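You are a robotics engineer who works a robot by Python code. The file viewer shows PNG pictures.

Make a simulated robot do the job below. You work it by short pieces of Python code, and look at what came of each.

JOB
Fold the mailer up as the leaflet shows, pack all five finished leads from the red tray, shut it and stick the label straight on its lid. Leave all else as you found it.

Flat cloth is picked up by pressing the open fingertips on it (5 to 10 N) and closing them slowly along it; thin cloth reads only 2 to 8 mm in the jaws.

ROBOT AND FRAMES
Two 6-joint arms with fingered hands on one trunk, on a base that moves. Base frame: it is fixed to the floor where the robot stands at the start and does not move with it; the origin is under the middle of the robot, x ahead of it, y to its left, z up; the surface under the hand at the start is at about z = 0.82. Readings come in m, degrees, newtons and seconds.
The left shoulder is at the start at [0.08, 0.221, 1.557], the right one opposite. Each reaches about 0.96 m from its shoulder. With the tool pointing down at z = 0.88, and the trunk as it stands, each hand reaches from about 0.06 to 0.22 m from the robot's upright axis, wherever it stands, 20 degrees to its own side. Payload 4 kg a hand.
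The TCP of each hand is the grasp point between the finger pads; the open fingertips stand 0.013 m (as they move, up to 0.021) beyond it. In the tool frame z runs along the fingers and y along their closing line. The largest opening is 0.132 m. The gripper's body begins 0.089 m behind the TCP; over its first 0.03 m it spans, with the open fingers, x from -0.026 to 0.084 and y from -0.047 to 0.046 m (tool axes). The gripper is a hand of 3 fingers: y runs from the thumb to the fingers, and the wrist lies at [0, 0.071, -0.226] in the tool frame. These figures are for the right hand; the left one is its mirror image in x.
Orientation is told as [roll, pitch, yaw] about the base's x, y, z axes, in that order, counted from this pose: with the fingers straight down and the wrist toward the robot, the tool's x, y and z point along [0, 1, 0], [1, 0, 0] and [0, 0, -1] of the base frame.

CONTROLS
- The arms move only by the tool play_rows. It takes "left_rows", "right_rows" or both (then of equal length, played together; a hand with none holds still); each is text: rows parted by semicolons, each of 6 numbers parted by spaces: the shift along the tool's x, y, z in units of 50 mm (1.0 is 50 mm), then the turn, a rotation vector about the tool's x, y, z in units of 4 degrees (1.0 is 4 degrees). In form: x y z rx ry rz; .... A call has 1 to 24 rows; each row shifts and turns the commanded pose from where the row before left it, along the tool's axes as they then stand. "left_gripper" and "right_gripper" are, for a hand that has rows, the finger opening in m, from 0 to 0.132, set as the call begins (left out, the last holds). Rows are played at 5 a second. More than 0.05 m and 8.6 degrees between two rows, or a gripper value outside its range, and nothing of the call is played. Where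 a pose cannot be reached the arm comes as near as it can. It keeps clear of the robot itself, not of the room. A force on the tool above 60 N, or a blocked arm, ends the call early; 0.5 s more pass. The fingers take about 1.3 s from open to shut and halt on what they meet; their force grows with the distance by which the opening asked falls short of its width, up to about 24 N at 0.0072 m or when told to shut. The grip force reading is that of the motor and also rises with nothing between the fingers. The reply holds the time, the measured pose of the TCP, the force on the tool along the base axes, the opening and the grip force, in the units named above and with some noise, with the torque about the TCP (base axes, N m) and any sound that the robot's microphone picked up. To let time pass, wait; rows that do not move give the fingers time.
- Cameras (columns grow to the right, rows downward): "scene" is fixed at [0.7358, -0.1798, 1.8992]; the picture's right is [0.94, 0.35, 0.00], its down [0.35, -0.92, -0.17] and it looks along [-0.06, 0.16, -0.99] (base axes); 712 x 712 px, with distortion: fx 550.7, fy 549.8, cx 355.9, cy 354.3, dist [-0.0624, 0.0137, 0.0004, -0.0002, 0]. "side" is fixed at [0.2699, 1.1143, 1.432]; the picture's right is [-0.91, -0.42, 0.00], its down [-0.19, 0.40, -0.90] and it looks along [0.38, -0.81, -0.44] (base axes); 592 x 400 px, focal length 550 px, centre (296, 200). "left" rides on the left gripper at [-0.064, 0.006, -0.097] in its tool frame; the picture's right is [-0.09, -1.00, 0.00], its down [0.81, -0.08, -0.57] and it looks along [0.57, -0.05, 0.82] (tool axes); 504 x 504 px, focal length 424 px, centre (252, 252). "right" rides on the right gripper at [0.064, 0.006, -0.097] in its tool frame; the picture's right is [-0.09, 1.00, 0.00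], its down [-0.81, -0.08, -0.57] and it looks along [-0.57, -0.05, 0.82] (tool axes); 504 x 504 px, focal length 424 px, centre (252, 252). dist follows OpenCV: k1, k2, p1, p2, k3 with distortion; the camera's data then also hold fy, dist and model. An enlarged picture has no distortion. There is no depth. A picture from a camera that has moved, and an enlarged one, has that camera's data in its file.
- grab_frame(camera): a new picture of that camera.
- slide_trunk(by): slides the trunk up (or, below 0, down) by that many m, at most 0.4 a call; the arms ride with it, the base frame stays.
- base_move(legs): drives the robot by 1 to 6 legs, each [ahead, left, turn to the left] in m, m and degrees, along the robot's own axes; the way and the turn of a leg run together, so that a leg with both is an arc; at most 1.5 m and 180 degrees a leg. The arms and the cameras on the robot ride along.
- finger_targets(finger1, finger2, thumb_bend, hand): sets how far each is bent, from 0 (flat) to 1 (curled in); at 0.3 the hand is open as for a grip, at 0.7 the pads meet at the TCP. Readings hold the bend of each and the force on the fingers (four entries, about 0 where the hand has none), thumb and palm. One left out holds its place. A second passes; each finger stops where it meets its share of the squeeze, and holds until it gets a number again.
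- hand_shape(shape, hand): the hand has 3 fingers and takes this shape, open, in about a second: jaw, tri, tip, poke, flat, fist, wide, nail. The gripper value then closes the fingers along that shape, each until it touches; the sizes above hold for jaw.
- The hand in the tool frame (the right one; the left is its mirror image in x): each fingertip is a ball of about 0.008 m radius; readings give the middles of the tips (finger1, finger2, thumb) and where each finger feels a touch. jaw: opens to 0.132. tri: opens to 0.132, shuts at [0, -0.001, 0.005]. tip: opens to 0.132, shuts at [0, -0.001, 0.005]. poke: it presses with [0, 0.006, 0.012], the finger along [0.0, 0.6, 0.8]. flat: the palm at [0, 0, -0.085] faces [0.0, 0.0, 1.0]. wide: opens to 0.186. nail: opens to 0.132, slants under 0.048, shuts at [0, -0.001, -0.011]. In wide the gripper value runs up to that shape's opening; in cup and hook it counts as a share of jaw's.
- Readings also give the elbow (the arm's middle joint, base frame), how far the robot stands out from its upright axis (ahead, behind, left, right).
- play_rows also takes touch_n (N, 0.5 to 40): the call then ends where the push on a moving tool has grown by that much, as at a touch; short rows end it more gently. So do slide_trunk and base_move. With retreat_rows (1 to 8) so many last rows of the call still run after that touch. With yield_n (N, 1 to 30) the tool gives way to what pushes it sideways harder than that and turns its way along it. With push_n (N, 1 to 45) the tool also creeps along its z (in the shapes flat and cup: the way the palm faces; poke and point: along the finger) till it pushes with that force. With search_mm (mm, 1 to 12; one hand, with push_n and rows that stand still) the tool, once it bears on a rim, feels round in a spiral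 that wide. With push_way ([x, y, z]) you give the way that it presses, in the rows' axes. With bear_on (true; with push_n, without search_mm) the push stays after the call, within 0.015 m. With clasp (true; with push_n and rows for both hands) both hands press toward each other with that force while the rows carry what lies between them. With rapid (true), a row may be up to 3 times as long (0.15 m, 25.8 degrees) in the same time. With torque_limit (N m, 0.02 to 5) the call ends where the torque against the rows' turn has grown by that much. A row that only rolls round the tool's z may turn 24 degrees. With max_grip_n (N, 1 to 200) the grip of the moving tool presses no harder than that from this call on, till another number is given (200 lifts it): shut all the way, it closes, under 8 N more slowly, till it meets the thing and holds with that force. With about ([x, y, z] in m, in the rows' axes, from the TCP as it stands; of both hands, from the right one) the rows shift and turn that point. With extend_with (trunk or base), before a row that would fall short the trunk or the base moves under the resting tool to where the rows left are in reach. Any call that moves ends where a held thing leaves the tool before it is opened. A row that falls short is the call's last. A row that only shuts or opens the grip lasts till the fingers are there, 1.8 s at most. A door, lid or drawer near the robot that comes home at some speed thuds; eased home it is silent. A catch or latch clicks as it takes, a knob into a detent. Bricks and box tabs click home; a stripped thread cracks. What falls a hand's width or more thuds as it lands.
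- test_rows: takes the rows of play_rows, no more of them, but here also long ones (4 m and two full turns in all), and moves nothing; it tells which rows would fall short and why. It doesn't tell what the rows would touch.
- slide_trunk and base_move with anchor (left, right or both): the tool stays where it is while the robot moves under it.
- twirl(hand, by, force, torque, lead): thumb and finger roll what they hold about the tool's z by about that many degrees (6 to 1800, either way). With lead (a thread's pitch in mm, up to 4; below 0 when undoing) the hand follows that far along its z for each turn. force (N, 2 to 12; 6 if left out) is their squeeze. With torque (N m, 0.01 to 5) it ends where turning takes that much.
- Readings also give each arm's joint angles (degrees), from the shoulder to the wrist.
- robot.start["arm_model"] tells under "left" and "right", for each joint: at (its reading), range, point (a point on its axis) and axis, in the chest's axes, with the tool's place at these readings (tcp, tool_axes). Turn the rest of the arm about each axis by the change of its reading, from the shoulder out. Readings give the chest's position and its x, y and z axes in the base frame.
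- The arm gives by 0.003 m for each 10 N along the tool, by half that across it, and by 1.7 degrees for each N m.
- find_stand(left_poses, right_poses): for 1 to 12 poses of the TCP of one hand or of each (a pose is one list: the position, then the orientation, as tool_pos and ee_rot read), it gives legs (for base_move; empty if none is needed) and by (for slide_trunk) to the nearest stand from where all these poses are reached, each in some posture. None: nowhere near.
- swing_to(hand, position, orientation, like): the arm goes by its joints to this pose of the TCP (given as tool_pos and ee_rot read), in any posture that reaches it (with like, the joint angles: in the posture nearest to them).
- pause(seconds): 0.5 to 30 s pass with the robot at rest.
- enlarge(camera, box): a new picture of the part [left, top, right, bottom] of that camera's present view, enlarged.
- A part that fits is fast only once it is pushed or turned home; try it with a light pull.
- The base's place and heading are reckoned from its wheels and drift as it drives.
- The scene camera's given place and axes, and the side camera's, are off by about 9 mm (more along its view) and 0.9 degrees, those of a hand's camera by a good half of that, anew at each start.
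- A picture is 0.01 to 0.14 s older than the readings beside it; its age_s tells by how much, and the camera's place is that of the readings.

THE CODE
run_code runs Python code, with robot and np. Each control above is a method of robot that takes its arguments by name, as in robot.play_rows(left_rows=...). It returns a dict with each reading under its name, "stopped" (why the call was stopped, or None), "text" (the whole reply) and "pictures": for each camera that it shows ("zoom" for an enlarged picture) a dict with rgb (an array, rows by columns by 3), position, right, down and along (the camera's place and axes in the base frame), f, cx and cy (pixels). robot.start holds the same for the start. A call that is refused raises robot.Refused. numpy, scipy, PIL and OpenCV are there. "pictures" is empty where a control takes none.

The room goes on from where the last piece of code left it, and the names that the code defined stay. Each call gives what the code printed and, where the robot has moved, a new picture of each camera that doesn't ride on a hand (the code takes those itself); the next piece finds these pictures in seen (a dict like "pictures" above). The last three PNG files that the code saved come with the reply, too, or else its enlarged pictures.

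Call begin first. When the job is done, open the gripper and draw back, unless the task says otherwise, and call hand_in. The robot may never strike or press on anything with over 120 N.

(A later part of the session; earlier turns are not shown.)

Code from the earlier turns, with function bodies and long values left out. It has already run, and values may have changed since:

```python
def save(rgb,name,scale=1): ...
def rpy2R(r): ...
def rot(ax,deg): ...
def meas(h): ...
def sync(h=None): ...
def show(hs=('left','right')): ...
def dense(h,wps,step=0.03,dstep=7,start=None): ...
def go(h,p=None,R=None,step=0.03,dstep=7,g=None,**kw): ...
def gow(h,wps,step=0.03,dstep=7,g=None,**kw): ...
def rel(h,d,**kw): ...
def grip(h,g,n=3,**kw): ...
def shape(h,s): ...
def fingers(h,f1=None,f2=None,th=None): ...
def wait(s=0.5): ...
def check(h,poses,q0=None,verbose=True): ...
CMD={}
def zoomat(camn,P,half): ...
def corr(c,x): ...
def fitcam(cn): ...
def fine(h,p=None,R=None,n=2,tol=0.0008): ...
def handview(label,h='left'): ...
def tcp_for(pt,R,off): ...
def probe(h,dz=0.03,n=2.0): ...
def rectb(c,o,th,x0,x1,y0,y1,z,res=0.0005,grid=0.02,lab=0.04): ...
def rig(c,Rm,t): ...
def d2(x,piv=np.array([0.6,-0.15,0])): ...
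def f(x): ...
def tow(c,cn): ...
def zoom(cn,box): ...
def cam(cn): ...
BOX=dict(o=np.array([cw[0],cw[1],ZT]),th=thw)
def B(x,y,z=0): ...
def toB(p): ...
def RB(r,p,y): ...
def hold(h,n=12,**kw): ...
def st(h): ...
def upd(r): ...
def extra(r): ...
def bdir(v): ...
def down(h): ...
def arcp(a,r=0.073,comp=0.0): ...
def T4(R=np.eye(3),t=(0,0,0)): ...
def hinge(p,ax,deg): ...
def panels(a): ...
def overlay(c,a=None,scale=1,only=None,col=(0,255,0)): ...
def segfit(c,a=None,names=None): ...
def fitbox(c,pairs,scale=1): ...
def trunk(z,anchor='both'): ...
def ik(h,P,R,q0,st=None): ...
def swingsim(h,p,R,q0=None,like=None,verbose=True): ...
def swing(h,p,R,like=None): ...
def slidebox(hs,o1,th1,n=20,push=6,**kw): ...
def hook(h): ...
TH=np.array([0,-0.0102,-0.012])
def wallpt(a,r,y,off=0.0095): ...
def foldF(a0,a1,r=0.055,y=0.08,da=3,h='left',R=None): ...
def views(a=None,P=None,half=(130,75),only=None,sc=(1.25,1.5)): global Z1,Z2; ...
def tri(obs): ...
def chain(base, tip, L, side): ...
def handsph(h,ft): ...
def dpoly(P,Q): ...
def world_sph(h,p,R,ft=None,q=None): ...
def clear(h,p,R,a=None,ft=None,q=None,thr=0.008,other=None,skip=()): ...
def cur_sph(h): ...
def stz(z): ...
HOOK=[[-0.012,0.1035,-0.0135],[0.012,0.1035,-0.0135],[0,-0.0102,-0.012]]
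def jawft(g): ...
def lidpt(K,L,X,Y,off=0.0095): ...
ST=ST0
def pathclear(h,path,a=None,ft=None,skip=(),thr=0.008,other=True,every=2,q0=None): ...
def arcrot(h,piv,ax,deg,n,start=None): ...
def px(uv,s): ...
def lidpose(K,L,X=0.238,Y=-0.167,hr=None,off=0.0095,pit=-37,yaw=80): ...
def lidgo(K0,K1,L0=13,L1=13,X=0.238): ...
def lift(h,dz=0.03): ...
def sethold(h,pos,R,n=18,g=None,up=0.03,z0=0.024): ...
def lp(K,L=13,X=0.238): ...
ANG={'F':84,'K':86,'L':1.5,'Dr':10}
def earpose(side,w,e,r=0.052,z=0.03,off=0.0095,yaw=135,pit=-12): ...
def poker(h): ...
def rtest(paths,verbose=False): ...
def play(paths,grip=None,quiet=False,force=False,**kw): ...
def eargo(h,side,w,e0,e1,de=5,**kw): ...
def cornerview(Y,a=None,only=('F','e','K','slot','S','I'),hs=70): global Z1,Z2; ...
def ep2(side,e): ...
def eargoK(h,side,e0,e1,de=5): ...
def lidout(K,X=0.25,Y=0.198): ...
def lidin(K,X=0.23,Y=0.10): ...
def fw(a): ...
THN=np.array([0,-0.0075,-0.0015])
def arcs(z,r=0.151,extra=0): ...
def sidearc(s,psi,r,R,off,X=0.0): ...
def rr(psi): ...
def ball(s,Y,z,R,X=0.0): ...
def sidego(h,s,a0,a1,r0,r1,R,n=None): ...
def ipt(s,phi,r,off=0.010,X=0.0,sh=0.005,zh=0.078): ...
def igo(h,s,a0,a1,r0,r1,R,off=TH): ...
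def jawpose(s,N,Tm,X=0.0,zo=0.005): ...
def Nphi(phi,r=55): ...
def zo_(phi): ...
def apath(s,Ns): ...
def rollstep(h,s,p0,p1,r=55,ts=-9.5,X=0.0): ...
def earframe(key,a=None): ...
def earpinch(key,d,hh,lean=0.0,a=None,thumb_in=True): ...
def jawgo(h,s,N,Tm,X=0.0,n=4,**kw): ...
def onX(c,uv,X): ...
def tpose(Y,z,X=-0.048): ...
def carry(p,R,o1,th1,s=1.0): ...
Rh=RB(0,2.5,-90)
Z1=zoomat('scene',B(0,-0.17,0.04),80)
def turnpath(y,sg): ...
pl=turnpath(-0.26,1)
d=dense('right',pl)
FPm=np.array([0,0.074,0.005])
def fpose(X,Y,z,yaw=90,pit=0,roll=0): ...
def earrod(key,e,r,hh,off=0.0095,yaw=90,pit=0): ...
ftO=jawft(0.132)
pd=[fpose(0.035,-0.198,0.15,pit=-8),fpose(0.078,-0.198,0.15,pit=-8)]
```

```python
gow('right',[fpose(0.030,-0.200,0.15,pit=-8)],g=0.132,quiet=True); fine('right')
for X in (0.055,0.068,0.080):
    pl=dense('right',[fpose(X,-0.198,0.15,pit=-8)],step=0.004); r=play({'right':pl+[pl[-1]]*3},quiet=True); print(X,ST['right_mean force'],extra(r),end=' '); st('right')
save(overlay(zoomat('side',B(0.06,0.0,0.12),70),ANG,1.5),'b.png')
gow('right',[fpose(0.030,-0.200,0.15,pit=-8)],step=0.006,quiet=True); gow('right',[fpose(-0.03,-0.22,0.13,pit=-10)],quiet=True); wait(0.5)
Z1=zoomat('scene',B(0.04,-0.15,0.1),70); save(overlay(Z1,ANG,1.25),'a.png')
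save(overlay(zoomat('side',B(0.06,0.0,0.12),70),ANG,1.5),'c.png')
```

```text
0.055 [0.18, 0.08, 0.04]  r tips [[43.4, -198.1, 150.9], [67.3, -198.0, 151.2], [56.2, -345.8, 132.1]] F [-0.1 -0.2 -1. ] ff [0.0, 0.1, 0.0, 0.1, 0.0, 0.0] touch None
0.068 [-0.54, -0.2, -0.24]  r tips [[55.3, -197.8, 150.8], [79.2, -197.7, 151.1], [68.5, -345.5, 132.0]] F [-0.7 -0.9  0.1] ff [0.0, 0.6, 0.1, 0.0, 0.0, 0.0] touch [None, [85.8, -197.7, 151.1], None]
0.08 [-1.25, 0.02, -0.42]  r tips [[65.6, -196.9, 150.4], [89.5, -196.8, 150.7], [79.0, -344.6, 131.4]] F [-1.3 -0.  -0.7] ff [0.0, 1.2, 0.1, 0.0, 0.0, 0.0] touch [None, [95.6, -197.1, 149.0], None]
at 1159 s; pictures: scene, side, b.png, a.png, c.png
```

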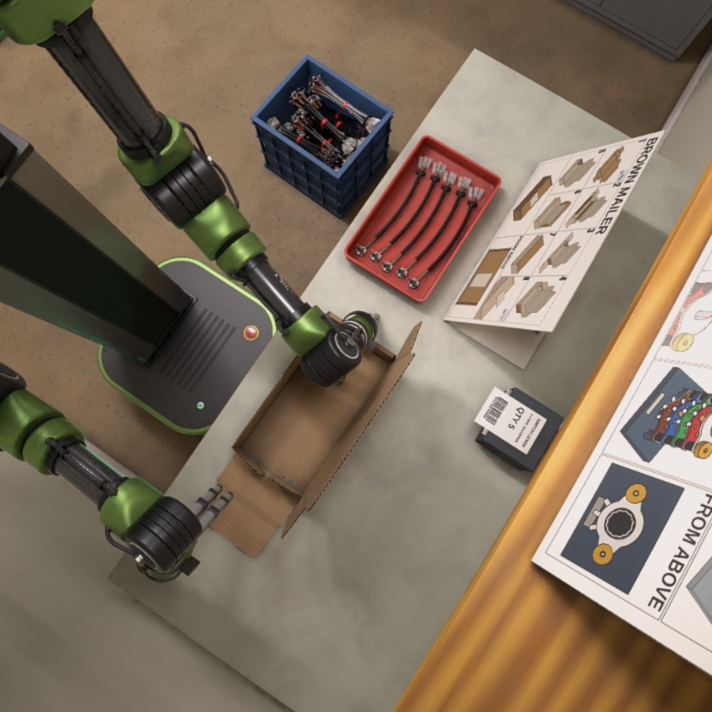

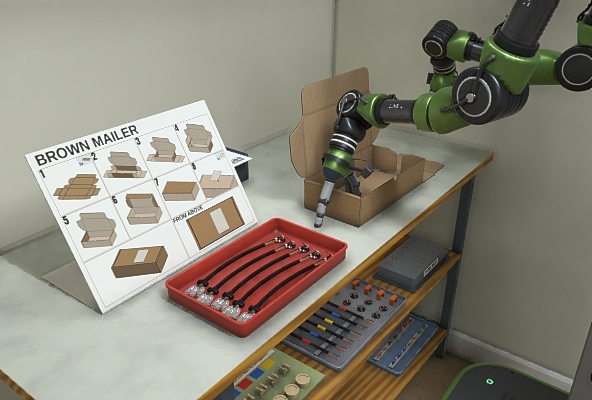

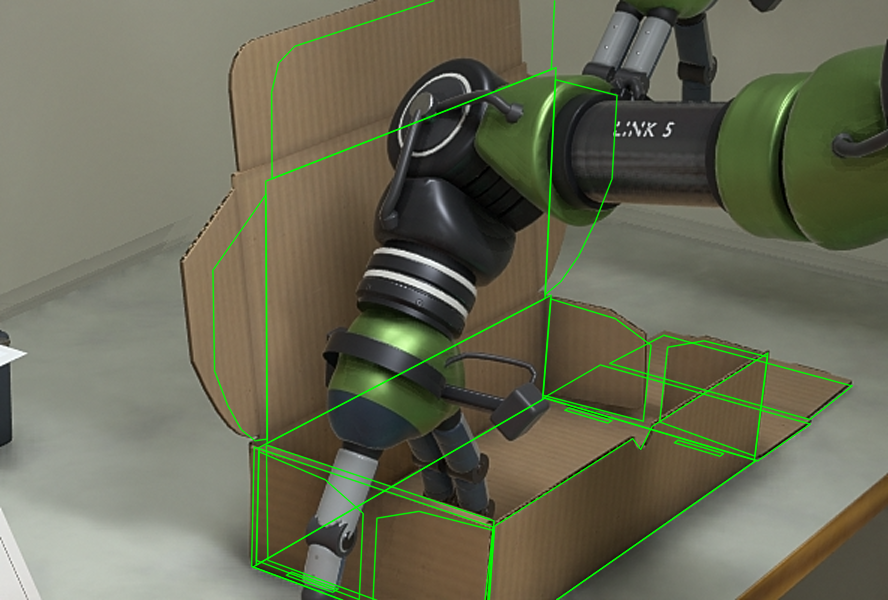

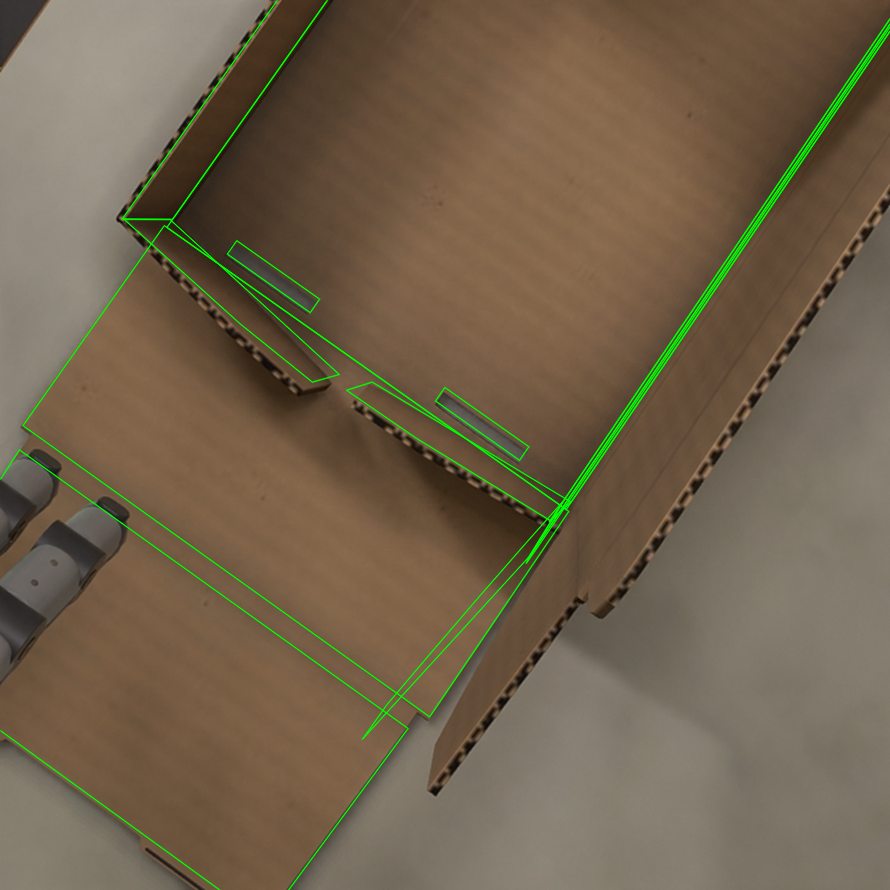

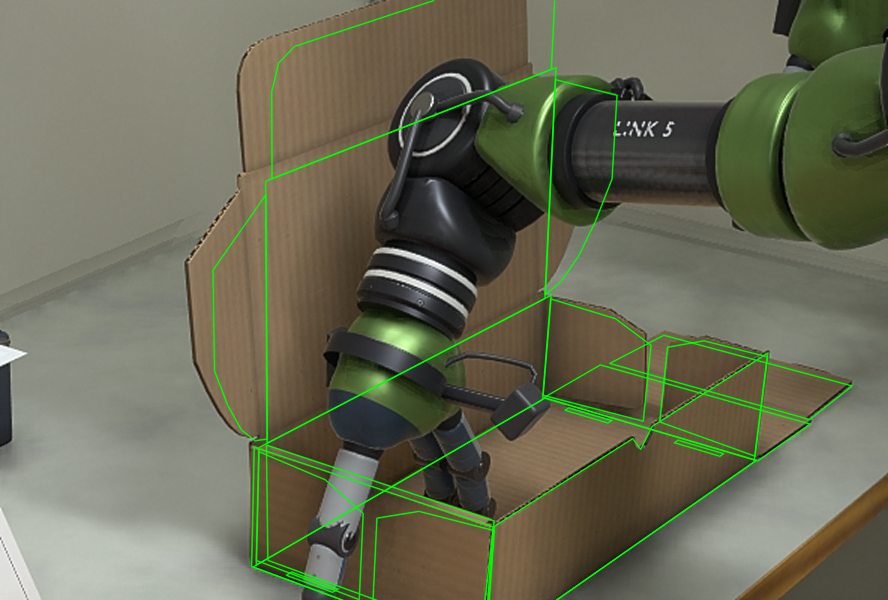

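```python
ANG.update(L=-9,K=89,Dr=3,eFr=80,eKr=84)
def earpush(key,e0,e1,yf,pit=-10,r=0.046,hh=0.046):
    es=np.linspace(e0,e1,int(abs(e1-e0)/4)+2)[1:]
    pl=[earrod(key,e,r,hh,yaw=yf(e),pit=pit) for e in es]
    r_=play({'right':pl+[pl[-1]]*3},quiet=True); print(key,e1,ST['right_mean force'],extra(r_),end=' '); st('right')
yF=lambda e:90; yK=lambda e:90-(e-80)*0.6
for key,yf in (('eFr',yF),('eKr',yK)):
    for e in (68,130):
        p,R=earrod(key,e,0.046,0.046,yaw=yf(e),pit=-10); print(key,e,clear('right',p,R,{**ANG,key:e},ftO,other=cur_sph('left')))
p,R=earrod('eFr',66,0.046,0.046,pit=-10); gow('right',[(p+[0,0,0.05],R),(p,R)],quiet=True); fine('right')
earpush('eFr',66,105,yF); earpush('eFr',105,130,yF); 
save(overlay(zoomat('scene',B(0.0,-0.15,0.05),55),{**ANG,'eFr':130},1.25),'a.png')
earpush('eFr',130,70,yF)
p,R=earrod('eKr',68,0.046,0.046,yaw=yK(68),pit=-10); gow('right',[(p,R)],quiet=True); fine('right')
save(overlay(zoomat('scene',B(0.0,-0.15,0.05),55),{**ANG,'eFr':90},1.25),'b.png')
```

```text
eFr 68 {'f0dist/eFr': 4, 'f0TIP/eFr': 0}
eFr 130 {'f1mid/eFr': 6, 'f1dist/eFr': 3, 'f1TIP/eFr': 0}
eKr 68 {'f0TIP/eKr': 6, 'f1dist/eKr': 4, 'f1TIP/eKr': 0}
eKr 130 {'f0dist/eKr': 4, 'f0TIP/eKr': 0, 'f1TIP/eKr': 4}
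eFr 105 [0.0, -1.03, 0.11]  r tips [[-40.4, -155.8, 50.7], [-16.0, -153.2, 50.9], [-28.1, -300.1, 26.6]] F [ 0.2 -1.3 -0.3] ff [0.8, 0.1, 0.0, 0.0, 0.0, 0.1] touch [[-44.6, -145.9, 45.9], None, None]
eFr 130 [0.61, -1.48, -0.37]  r tips [[-41.8, -139.4, 51.4], [-17.2, -138.5, 51.7], [-29.6, -285.5, 27.7]] F [ 1.7 -1.1 -0.9] ff [1.3, 0.0, 0.1, 0.0, 0.0, 0.0] touch [[-45.5, -130.3, 46.6], None, None]
eFr 70 [-0.03, -0.08, 0.04]  r tips [[-50.5, -182.6, 51.2], [-25.9, -181.7, 51.4], [-38.0, -328.6, 27.1]] F [-0.  -0.4 -0.3] ff [0.0, 0.0, 0.0, 0.0, 0.0, 0.1] touch None
at 1175 s; pictures: scene, side, a.png, b.png
```

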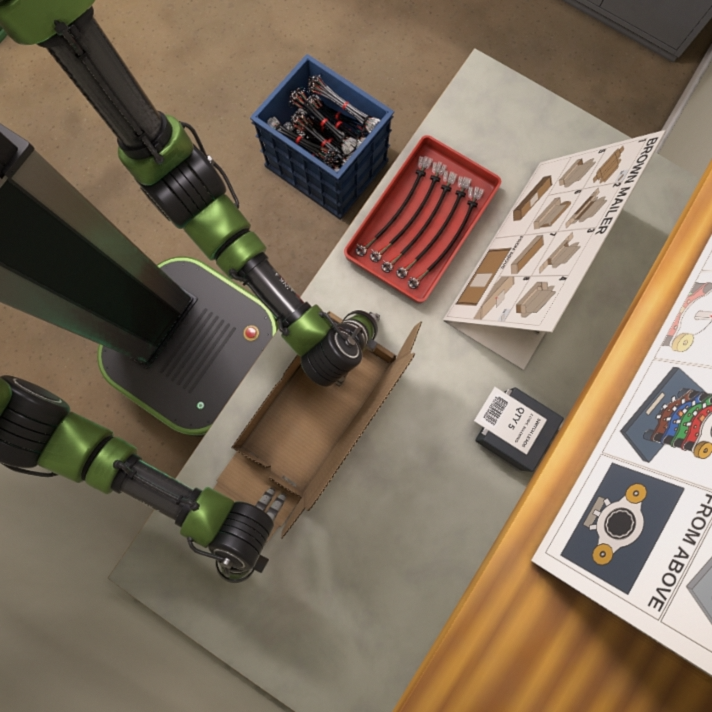

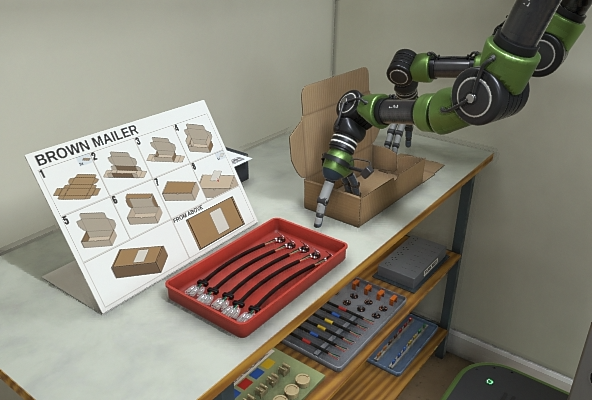

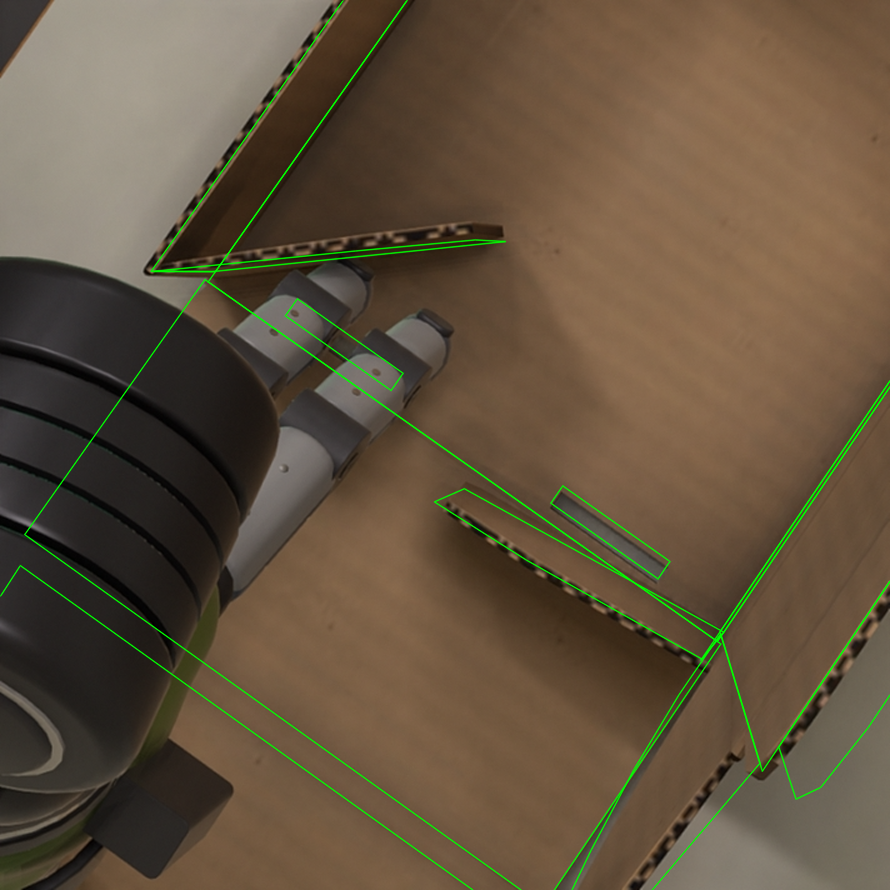

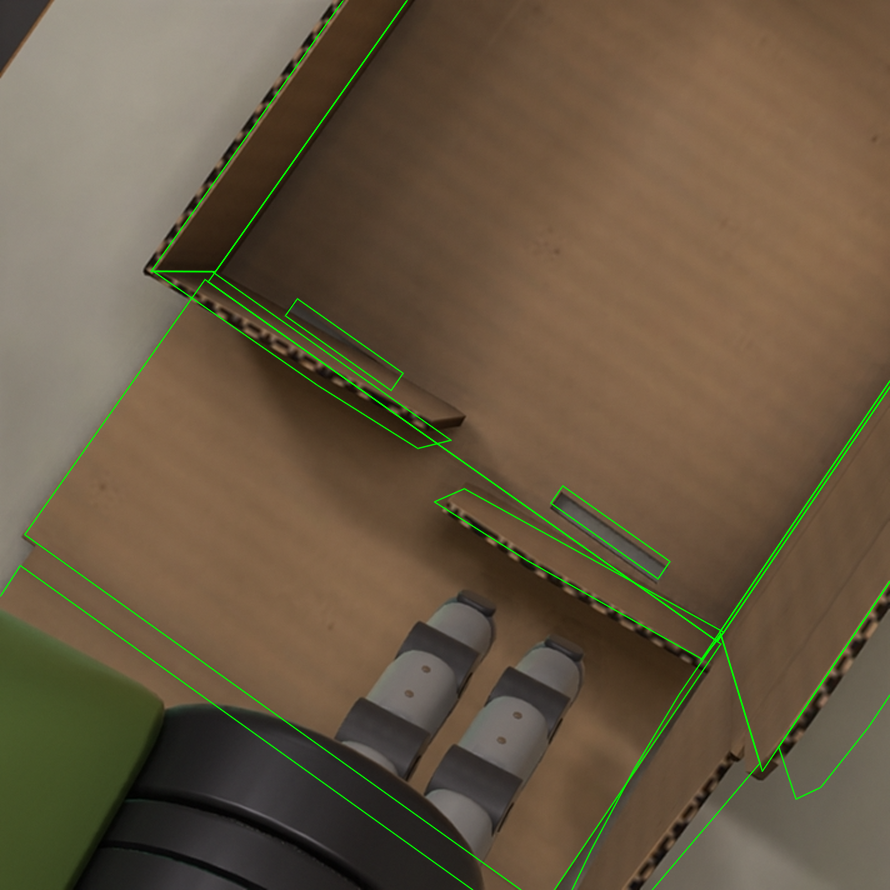

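```python
ANG['eFr']=94
earpush('eKr',68,105,yK); earpush('eKr',105,126,yK)
save(overlay(zoomat('scene',B(0.0,-0.15,0.05),55),{**ANG,'eKr':126},1.25),'a.png')
earpush('eKr',126,70,yK)
gow('right',[fpose(0.0,-0.22,0.08,pit=-10)],quiet=True); wait(0.5)
save(overlay(zoomat('scene',B(0.0,-0.15,0.05),55),{**ANG,'eFr':90,'eKr':90},1.25),'b.png')
```

```text
eKr 105 [-0.21, -0.74, -0.09]  r tips [[21.0, -150.2, 54.2], [45.0, -156.8, 54.0], [-4.2, -294.6, 30.5]] F [ 0.5 -0.4  0.3] ff [0.0, 0.8, 0.0, 0.0, 0.0, 0.0] touch [None, [50.4, -149.3, 48.6], None]
eKr 126 [-0.62, -1.19, -0.41]  r tips [[24.1, -132.7, 52.6], [45.5, -142.7, 53.1], [-32.3, -268.1, 29.6]] F [-0.5 -0.8 -1.2] ff [0.0, 1.4, 0.1, 0.1, 0.1, 0.1] touch [None, [52.8, -138.4, 48.1], None]
eKr 70 [0.02, 0.28, -0.21]  r tips [[25.9, -184.5, 52.9], [49.3, -181.1, 53.3], [53.6, -328.7, 30.3]] F [-0.4  0.4  0. ] ff [0.0, 0.0, 0.0, 0.0, 0.0, 0.1] touch None
at 1186 s; pictures: scene, side, a.png, b.png
```

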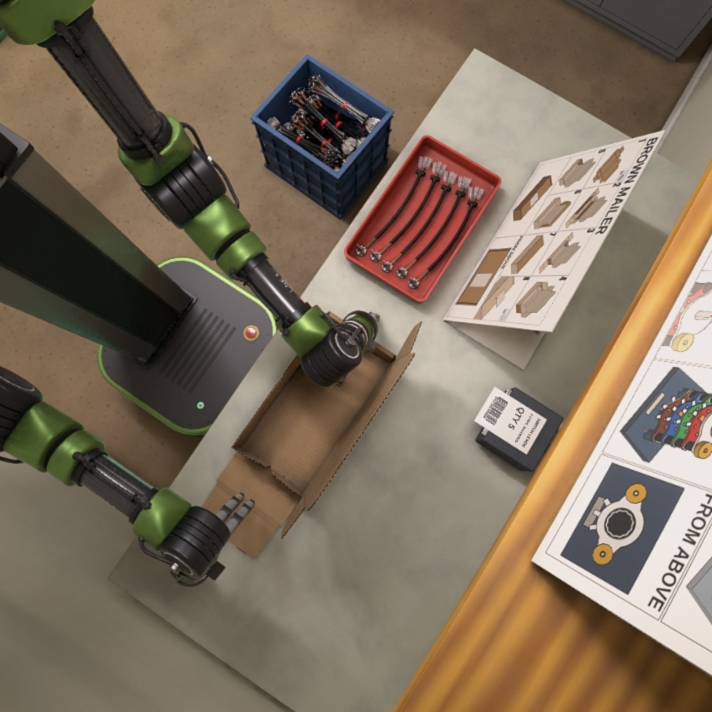

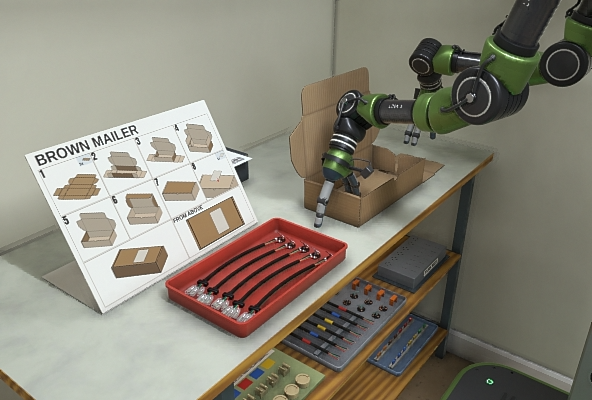

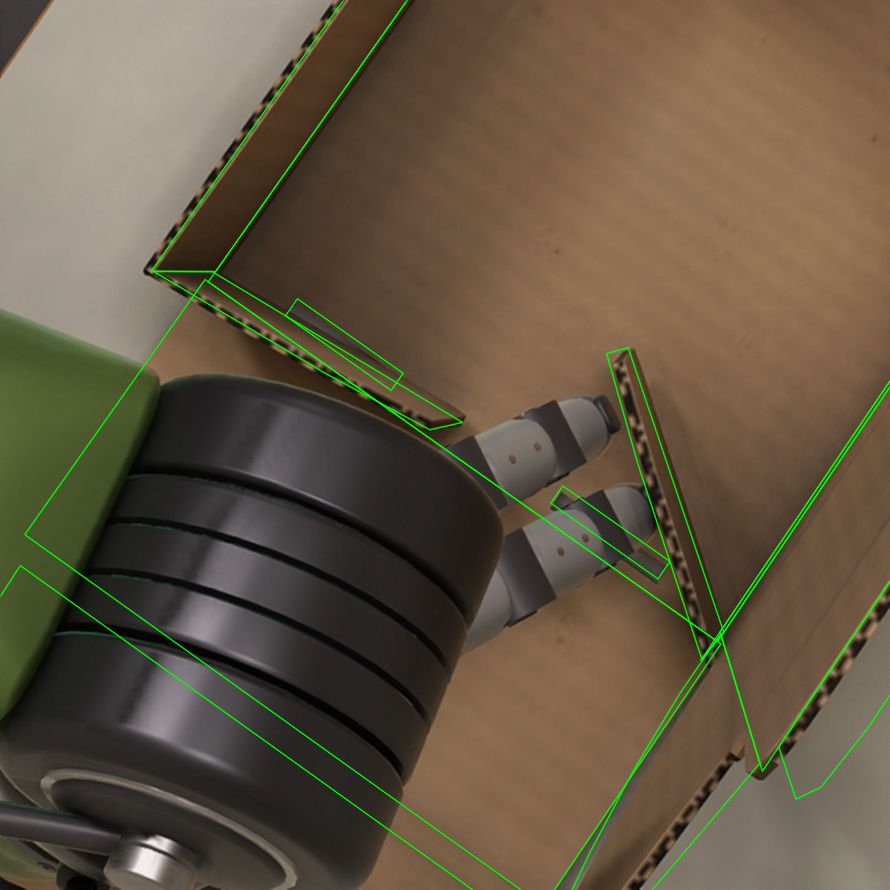

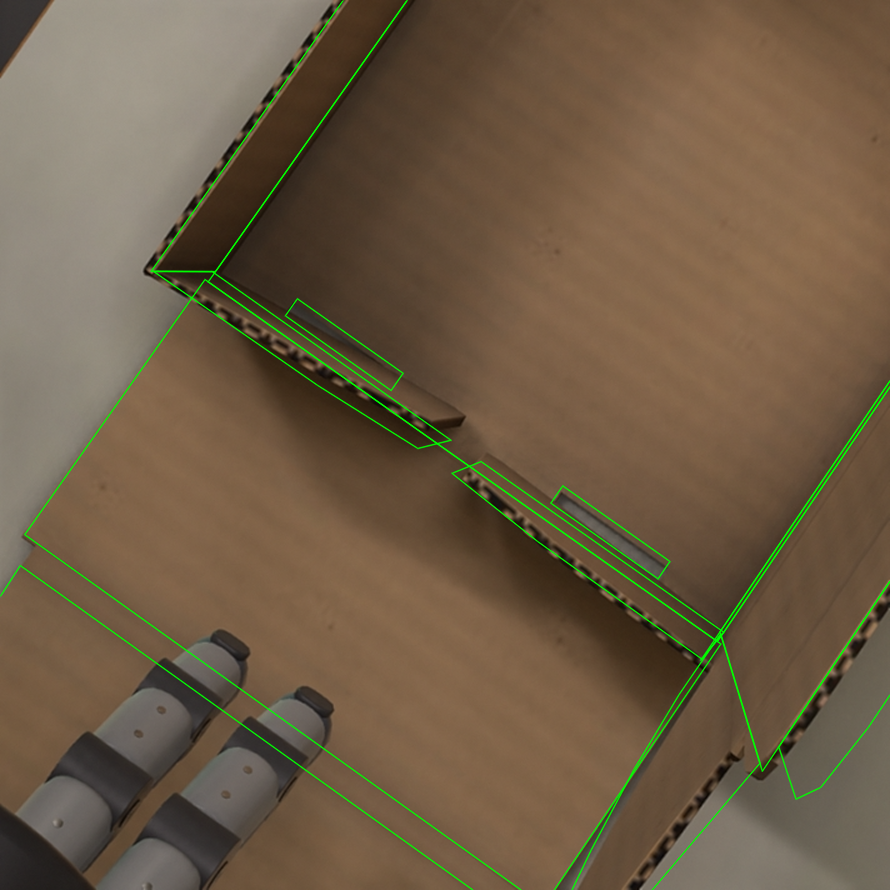

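```python
ANG.update(eKr=91,eFr=94)
gow('right',[fpose(-0.030,-0.20,0.10,pit=-5),fpose(-0.030,-0.128,0.10,pit=-5),fpose(-0.030,-0.128,0.055,pit=-5)],step=0.015,quiet=True); fine('right')
pl=dense('right',[fpose(-0.030,-0.1485,0.055,pit=-5)],step=0.003); play({'right':pl+[pl[-1]]*3},quiet=True); st('right')
gow('right',[fpose(-0.030,-0.130,0.055,pit=-5),fpose(-0.030,-0.130,0.11,pit=-5),fpose(-0.02,-0.24,0.14,pit=-15)],step=0.012,quiet=True)
Rr=RB(0,-26,90)
go('right',*ball(-1,0.33,0.10,Rr),quiet=True)
hook('right'); fingers('right',0,0); print(ST['right_fingertips'])
def nailp(Y,z,R=None,X=0.0): R=Rr if R is None else R; return tcp_for(B(X,-Y,z),R,THN),R
pathclear('right',dense('right',[nailp(0.322,0.02),nailp(0.322,0.0)]),ANG,HOOK)
go('right',*nailp(0.324,0.012),quiet=True); fine('right')
rel('right',[0,0,-0.016],step=0.002,touch_n=2.5,quiet=True); sync('right')
pwr=(Rr.T@np.array([0,0,-1.0])).round(3).tolist()
r=play({'right':[CMD['right']]*6},push_n=3,push_way=pwr,quiet=True); print(ST['right_mean force']); st('right'); sync('right')
print((toB(meas('right')[0]+meas('right')[1]@THN)*1000).round(1))
save(overlay(zoomat('scene',B(0.0,-0.22,0.03),75),{**ANG,'eFr':90,'eKr':90},1.25),'a.png')
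save(cam('right')['rgb'],'c.png',1.5)
```

```text
r tips [[-39.2, -147.9, 55.8], [-15.6, -147.0, 56.3], [-27.1, -295.6, 44.9]] F [-0.7  0.3 -0.2] ff [0.2, 0.0, 0.0, 0.1, 0.1, 0.0] touch None
[[0.0111, 0.0787, -0.0024], [-0.012, 0.0793, -0.0019], [0.0004, -0.0117, -0.0119]]
[[0.0121, 0.0947, -0.0083], [-0.0121, 0.0964, -0.0081], [0.0004, -0.0117, -0.0119]]
path right err 0 qmin [  11.    7.    0.   66.  -14.  -86. -100.] qmax [ 12.  10.   0.  81. -14. -74. -97.] {'thdist/table': 4, 'thTIP/table': 0}
[-0.04, -0.45, 2.11]
r tips [[-11.5, -229.4, 56.5], [12.3, -229.2, 58.3], [0.1, -331.7, 8.2]] F [-0.4 -0.4  2.7] ff [0.0, 0.1, 0.0, 0.0, 2.8, 0.0] touch [None, None, [0.3, -331.3, -0.9]]
[   0.1 -324.4   -1.1]
at 1217 s; pictures: scene, side, a.png, c.png
```

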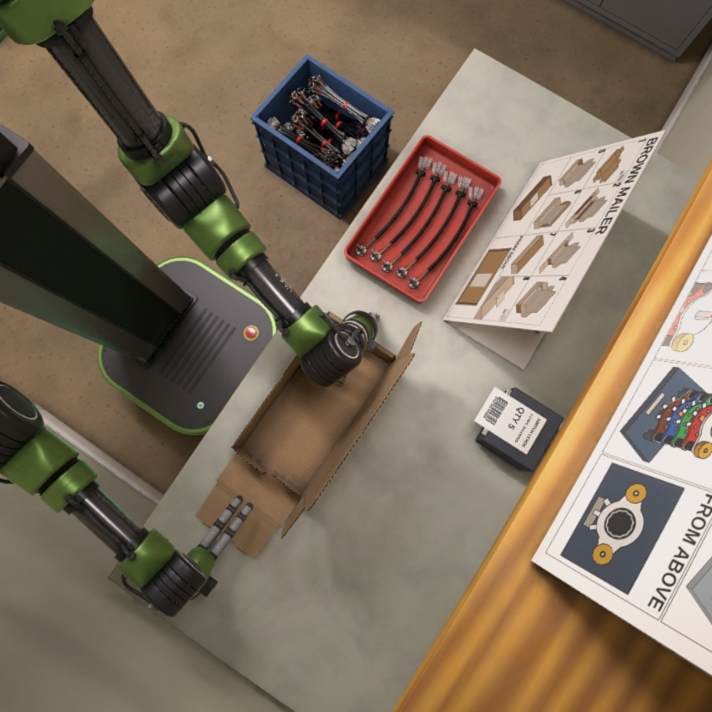

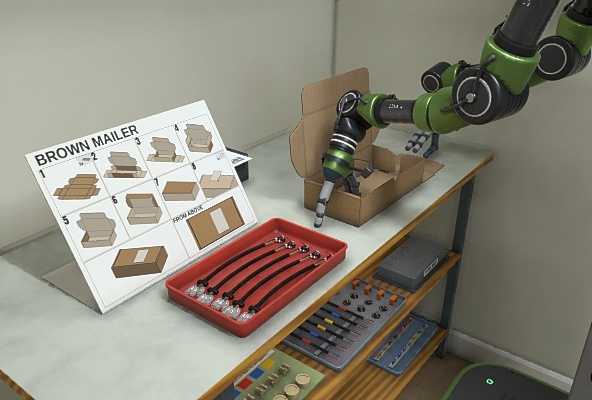

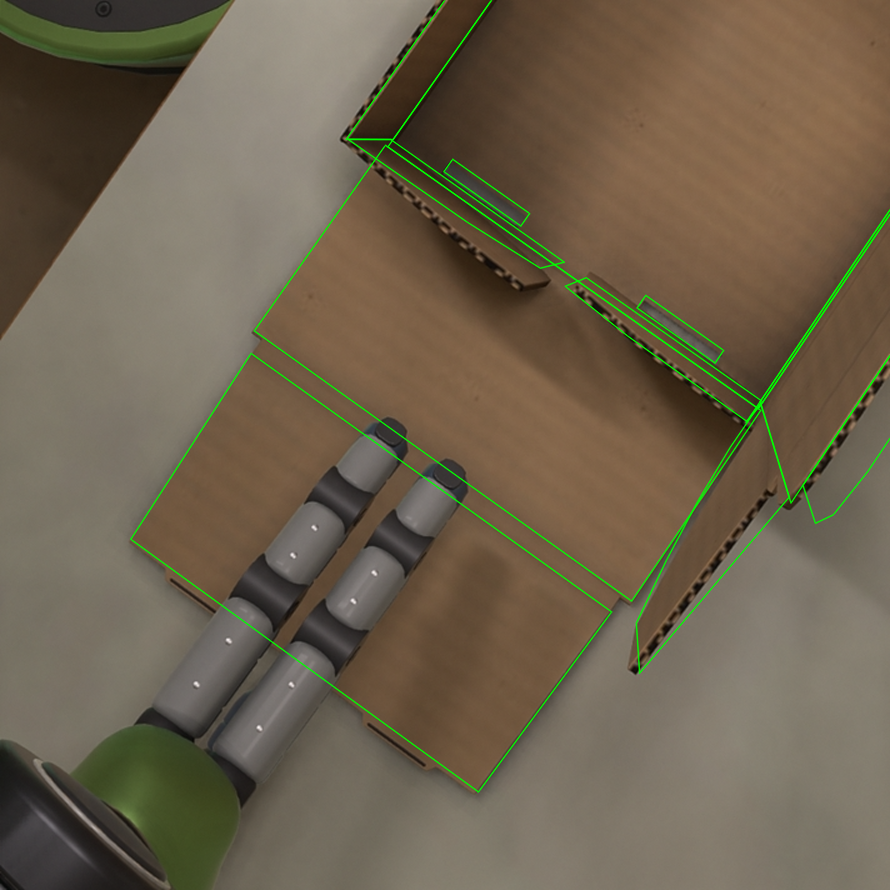

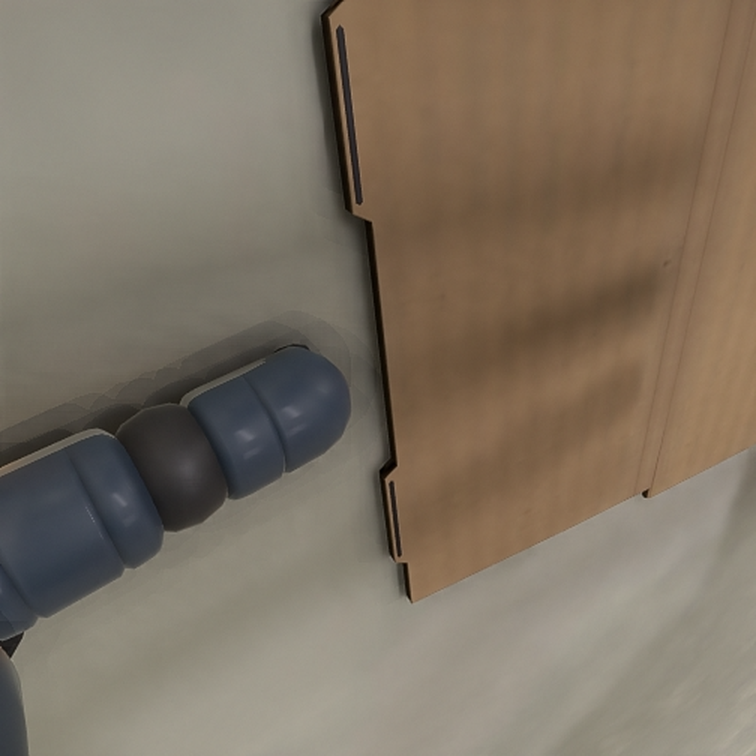

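```python
lift('right',0.015)
FT=np.array(ST['right_fingertips'])[:2].mean(0); print(ST['right_fingertips'])
R2=RB(0,-19,90)
def ftp(X,Y,z): return tcp_for(B(X,Y,z),R2,FT),R2
print((toB(ftp(-0.028,-0.163,0.055)[0]+R2@TH)*1000).round(1))
gow('right',[ftp(-0.028,-0.19,0.055)],quiet=True); fine('right')
pl=dense('right',[ftp(-0.028,-0.163,0.055)],step=0.003); play({'right':pl+[pl[-1]]*3},quiet=True); st('right')
save(overlay(zoomat('scene',B(0.0,-0.15,0.05),55),{**ANG,'eFr':90,'eKr':90},1.25),'b.png')
gow('right',[ftp(-0.028,-0.20,0.058),nailp(0.324,0.012)],step=0.012,quiet=True); fine('right')
save(overlay(zoomat('scene',B(0.0,-0.15,0.05),55),{**ANG,'eFr':90,'eKr':90},1.25),'a.png')
```

```text
[[0.0118, 0.103, -0.0122], [-0.012, 0.104, -0.0138], [0.0007, -0.0106, -0.0124]]
[ -28.1 -270.2   17. ]
r tips [[-40.1, -164.3, 51.3], [-16.1, -162.2, 55.5], [-28.8, -269.9, 16.5]] F [ 0.  -0.1  0.2] ff [0.0, 0.0, 0.1, 0.0, 0.1, 0.0] touch None
at 1231 s; pictures: scene, side, b.png, a.png
```

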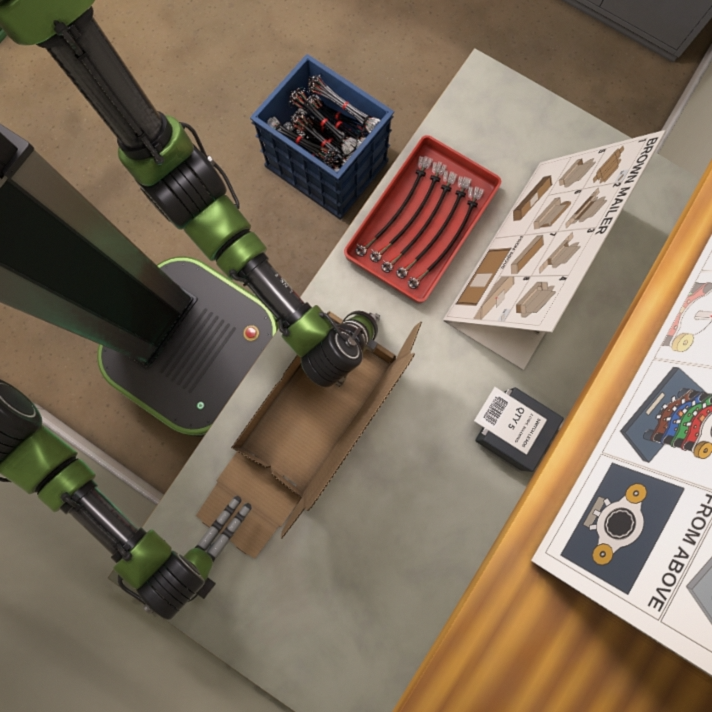

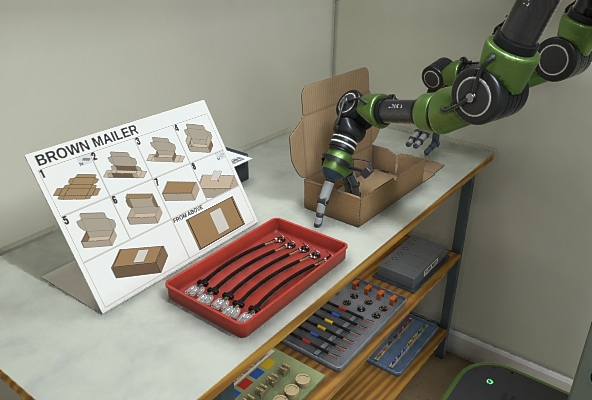

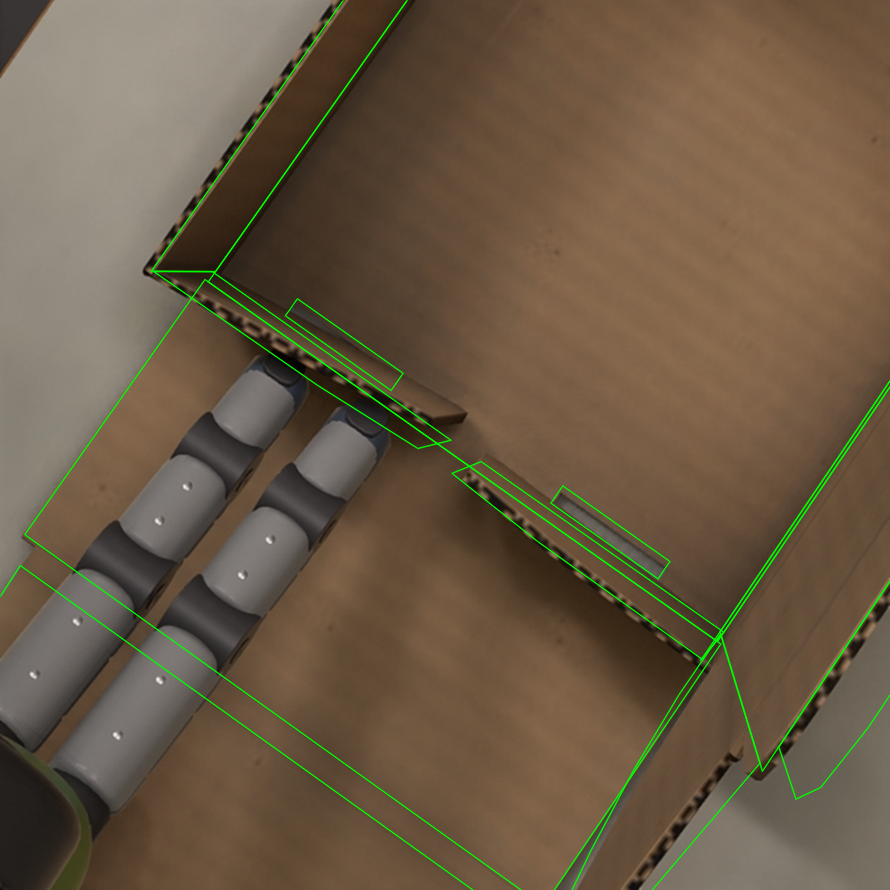

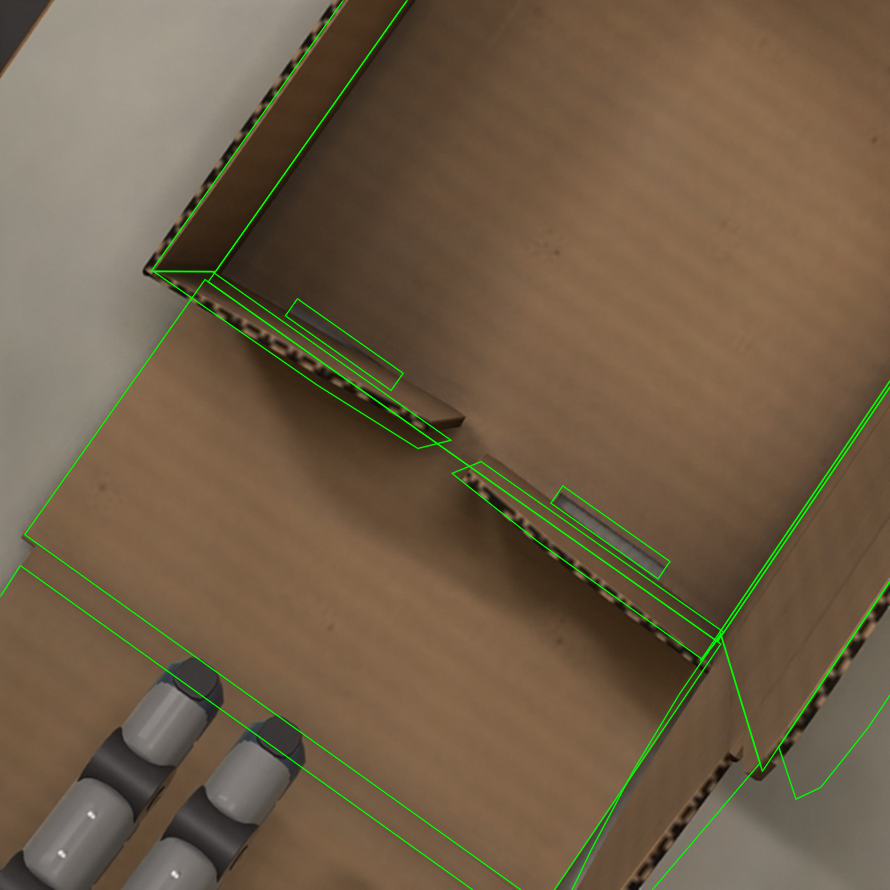

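```python
ANG.update(eFr=94)
go('right',*nailp(0.320,0.008),quiet=True); fine('right')
rel('right',[0,0,-0.012],step=0.002,touch_n=2.5,quiet=True); sync('right')
r=play({'right':[CMD['right']]*5},push_n=3,push_way=pwr,quiet=True); sync('right')
def nailB(): return toB(CMD['right'][0]+CMD['right'][1]@THN)
n0=nailB(); print((n0*1000).round(1))
for Y in (0.311,0.307,0.304,0.301,0.298):
    pl=[nailp(Y,n0[2])]*4; r=play({'right':dense('right',[pl[0]],step=0.003)+pl[:3]},quiet=True); print(Y,ST['right_mean force'],end=' '); st('right')
    if ST['right_mean force'][1]<-7: break
st('left')
save(cam('right')['rgb'],'c.png',1.5)
```

```text
[  -1.7 -321.    -0.2]
0.311 [-0.49, -1.78, 3.52] r tips [[-11.9, -216.1, 59.0], [11.6, -216.1, 58.8], [-0.2, -319.0, 8.9]] F [-0.1 -2.   3.6] ff [0.0, 0.0, 0.1, 0.0, 4.2, 0.1] touch [None, None, [0.5, -317.5, 0.3]]
0.307 [-0.64, -5.75, 4.17] r tips [[-12.1, -214.1, 60.4], [11.4, -214.1, 60.3], [-0.1, -317.4, 10.1]] F [ 0.1 -5.5  3.6] ff [0.1, 0.0, 0.0, 0.0, 8.1, 0.0] touch [None, None, [0.6, -313.6, 2.7]]
0.304 [-0.45, -10.07, 6.07] r tips [[-11.2, -213.7, 59.9], [12.3, -213.6, 59.8], [1.2, -318.1, 8.9]] F [ -0.6 -10.2   5.6] ff [0.1, 0.1, 0.0, 0.0, 12.6, 0.0] touch [None, None, [2.5, -313.1, 0.3]]
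l tips [[-9.5, 61.1, 8.3], [14.2, 59.9, 8.4], [-0.1, 209.0, 8.1]] F [-1.2  4.  25.1] ff [14.5, 10.5, 0.1, 0.0, 0.4, 0.1] touch [[-9.7, 56.3, 2.4], [13.4, 57.0, 3.2], [-0.3, 208.9, -0.6]]
at 1241 s; pictures: scene, side, c.png
```

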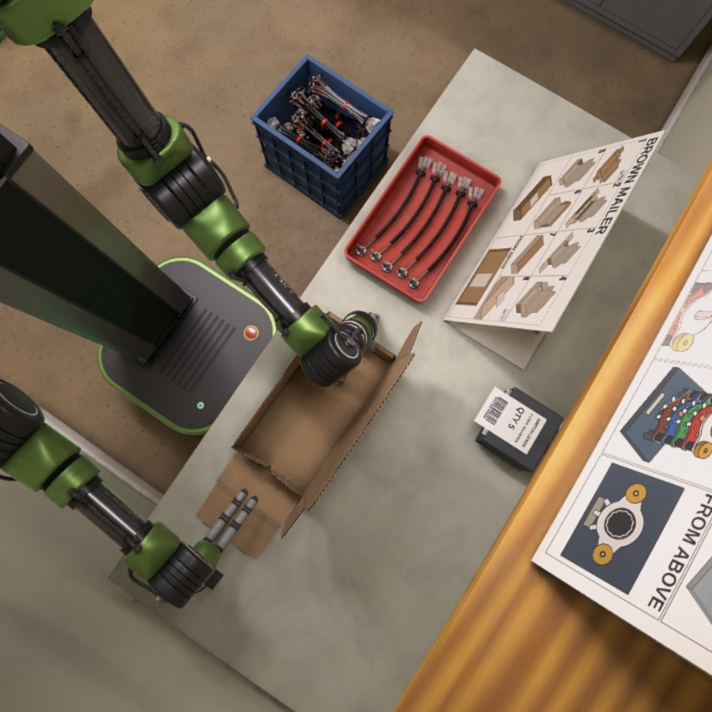

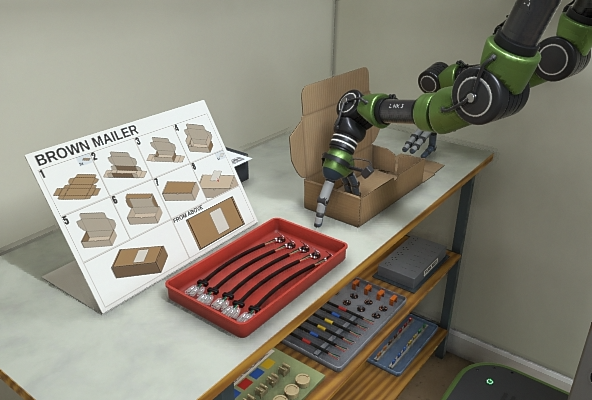

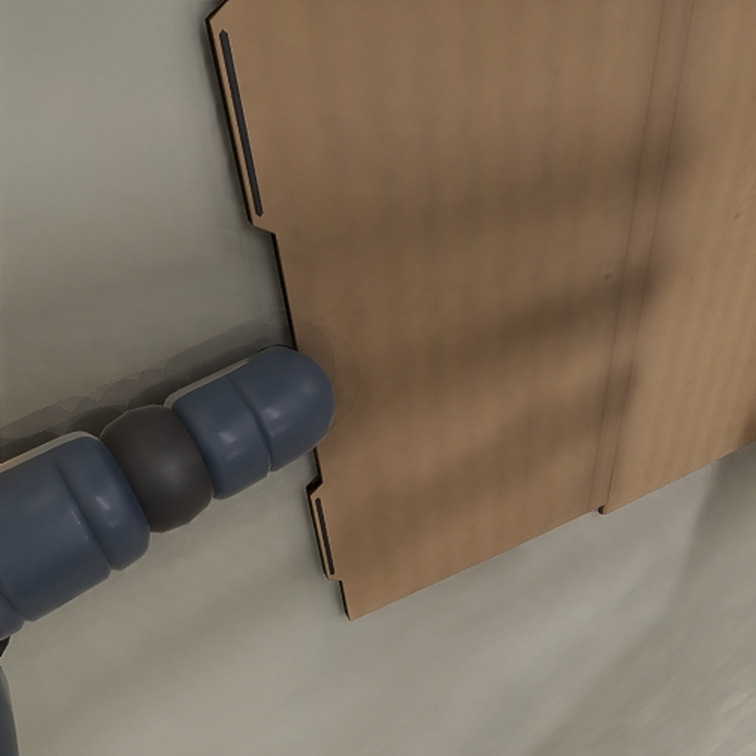

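```python
def liftarc(a0,a1,r0,r1):
    n=int(np.ceil(abs(a1-a0)/2.5)); pl=[]
    for a,r_ in zip(np.linspace(a0,a1,n+1)[1:],np.linspace(r0,r1,n+1)[1:]):
        R=RB(0,-26+0.5*a,90); pl.append(nailp(0.235+r_*np.cos(np.radians(a)),r_*np.sin(np.radians(a)),R))
    play({'right':pl+[pl[-1]]*3},quiet=True); print(a1,ST['right_mean force'],end=' '); st('right')
liftarc(0,12,0.069,0.069)
liftarc(12,26,0.069,0.069)
save(cam('right')['rgb'],'c.png',1.5)
save(overlay(zoomat('side',B(0.0,-0.25,0.03),35),ANG,1.5),'b.png')
```

```text
12 [0.62, -7.8, 0.8] r tips [[-12.4, -204.3, 60.8], [11.1, -204.3, 60.8], [-0.8, -317.0, 16.7]] F [ 1.  -7.6  0.4] ff [0.0, 0.1, 0.0, 0.1, 7.8, 0.0] touch [None, None, [0.6, -311.7, 8.4]]
26 [1.01, -9.05, 1.72] r tips [[-12.2, -194.5, 67.0], [11.3, -194.5, 66.9], [-0.4, -311.8, 37.0]] F [ 0.9 -9.2  2.2] ff [0.0, 0.1, 0.1, 0.0, 8.7, 0.0] touch [None, None, [1.5, -307.5, 27.3]]
at 1244 s; pictures: scene, side, c.png, b.png
```

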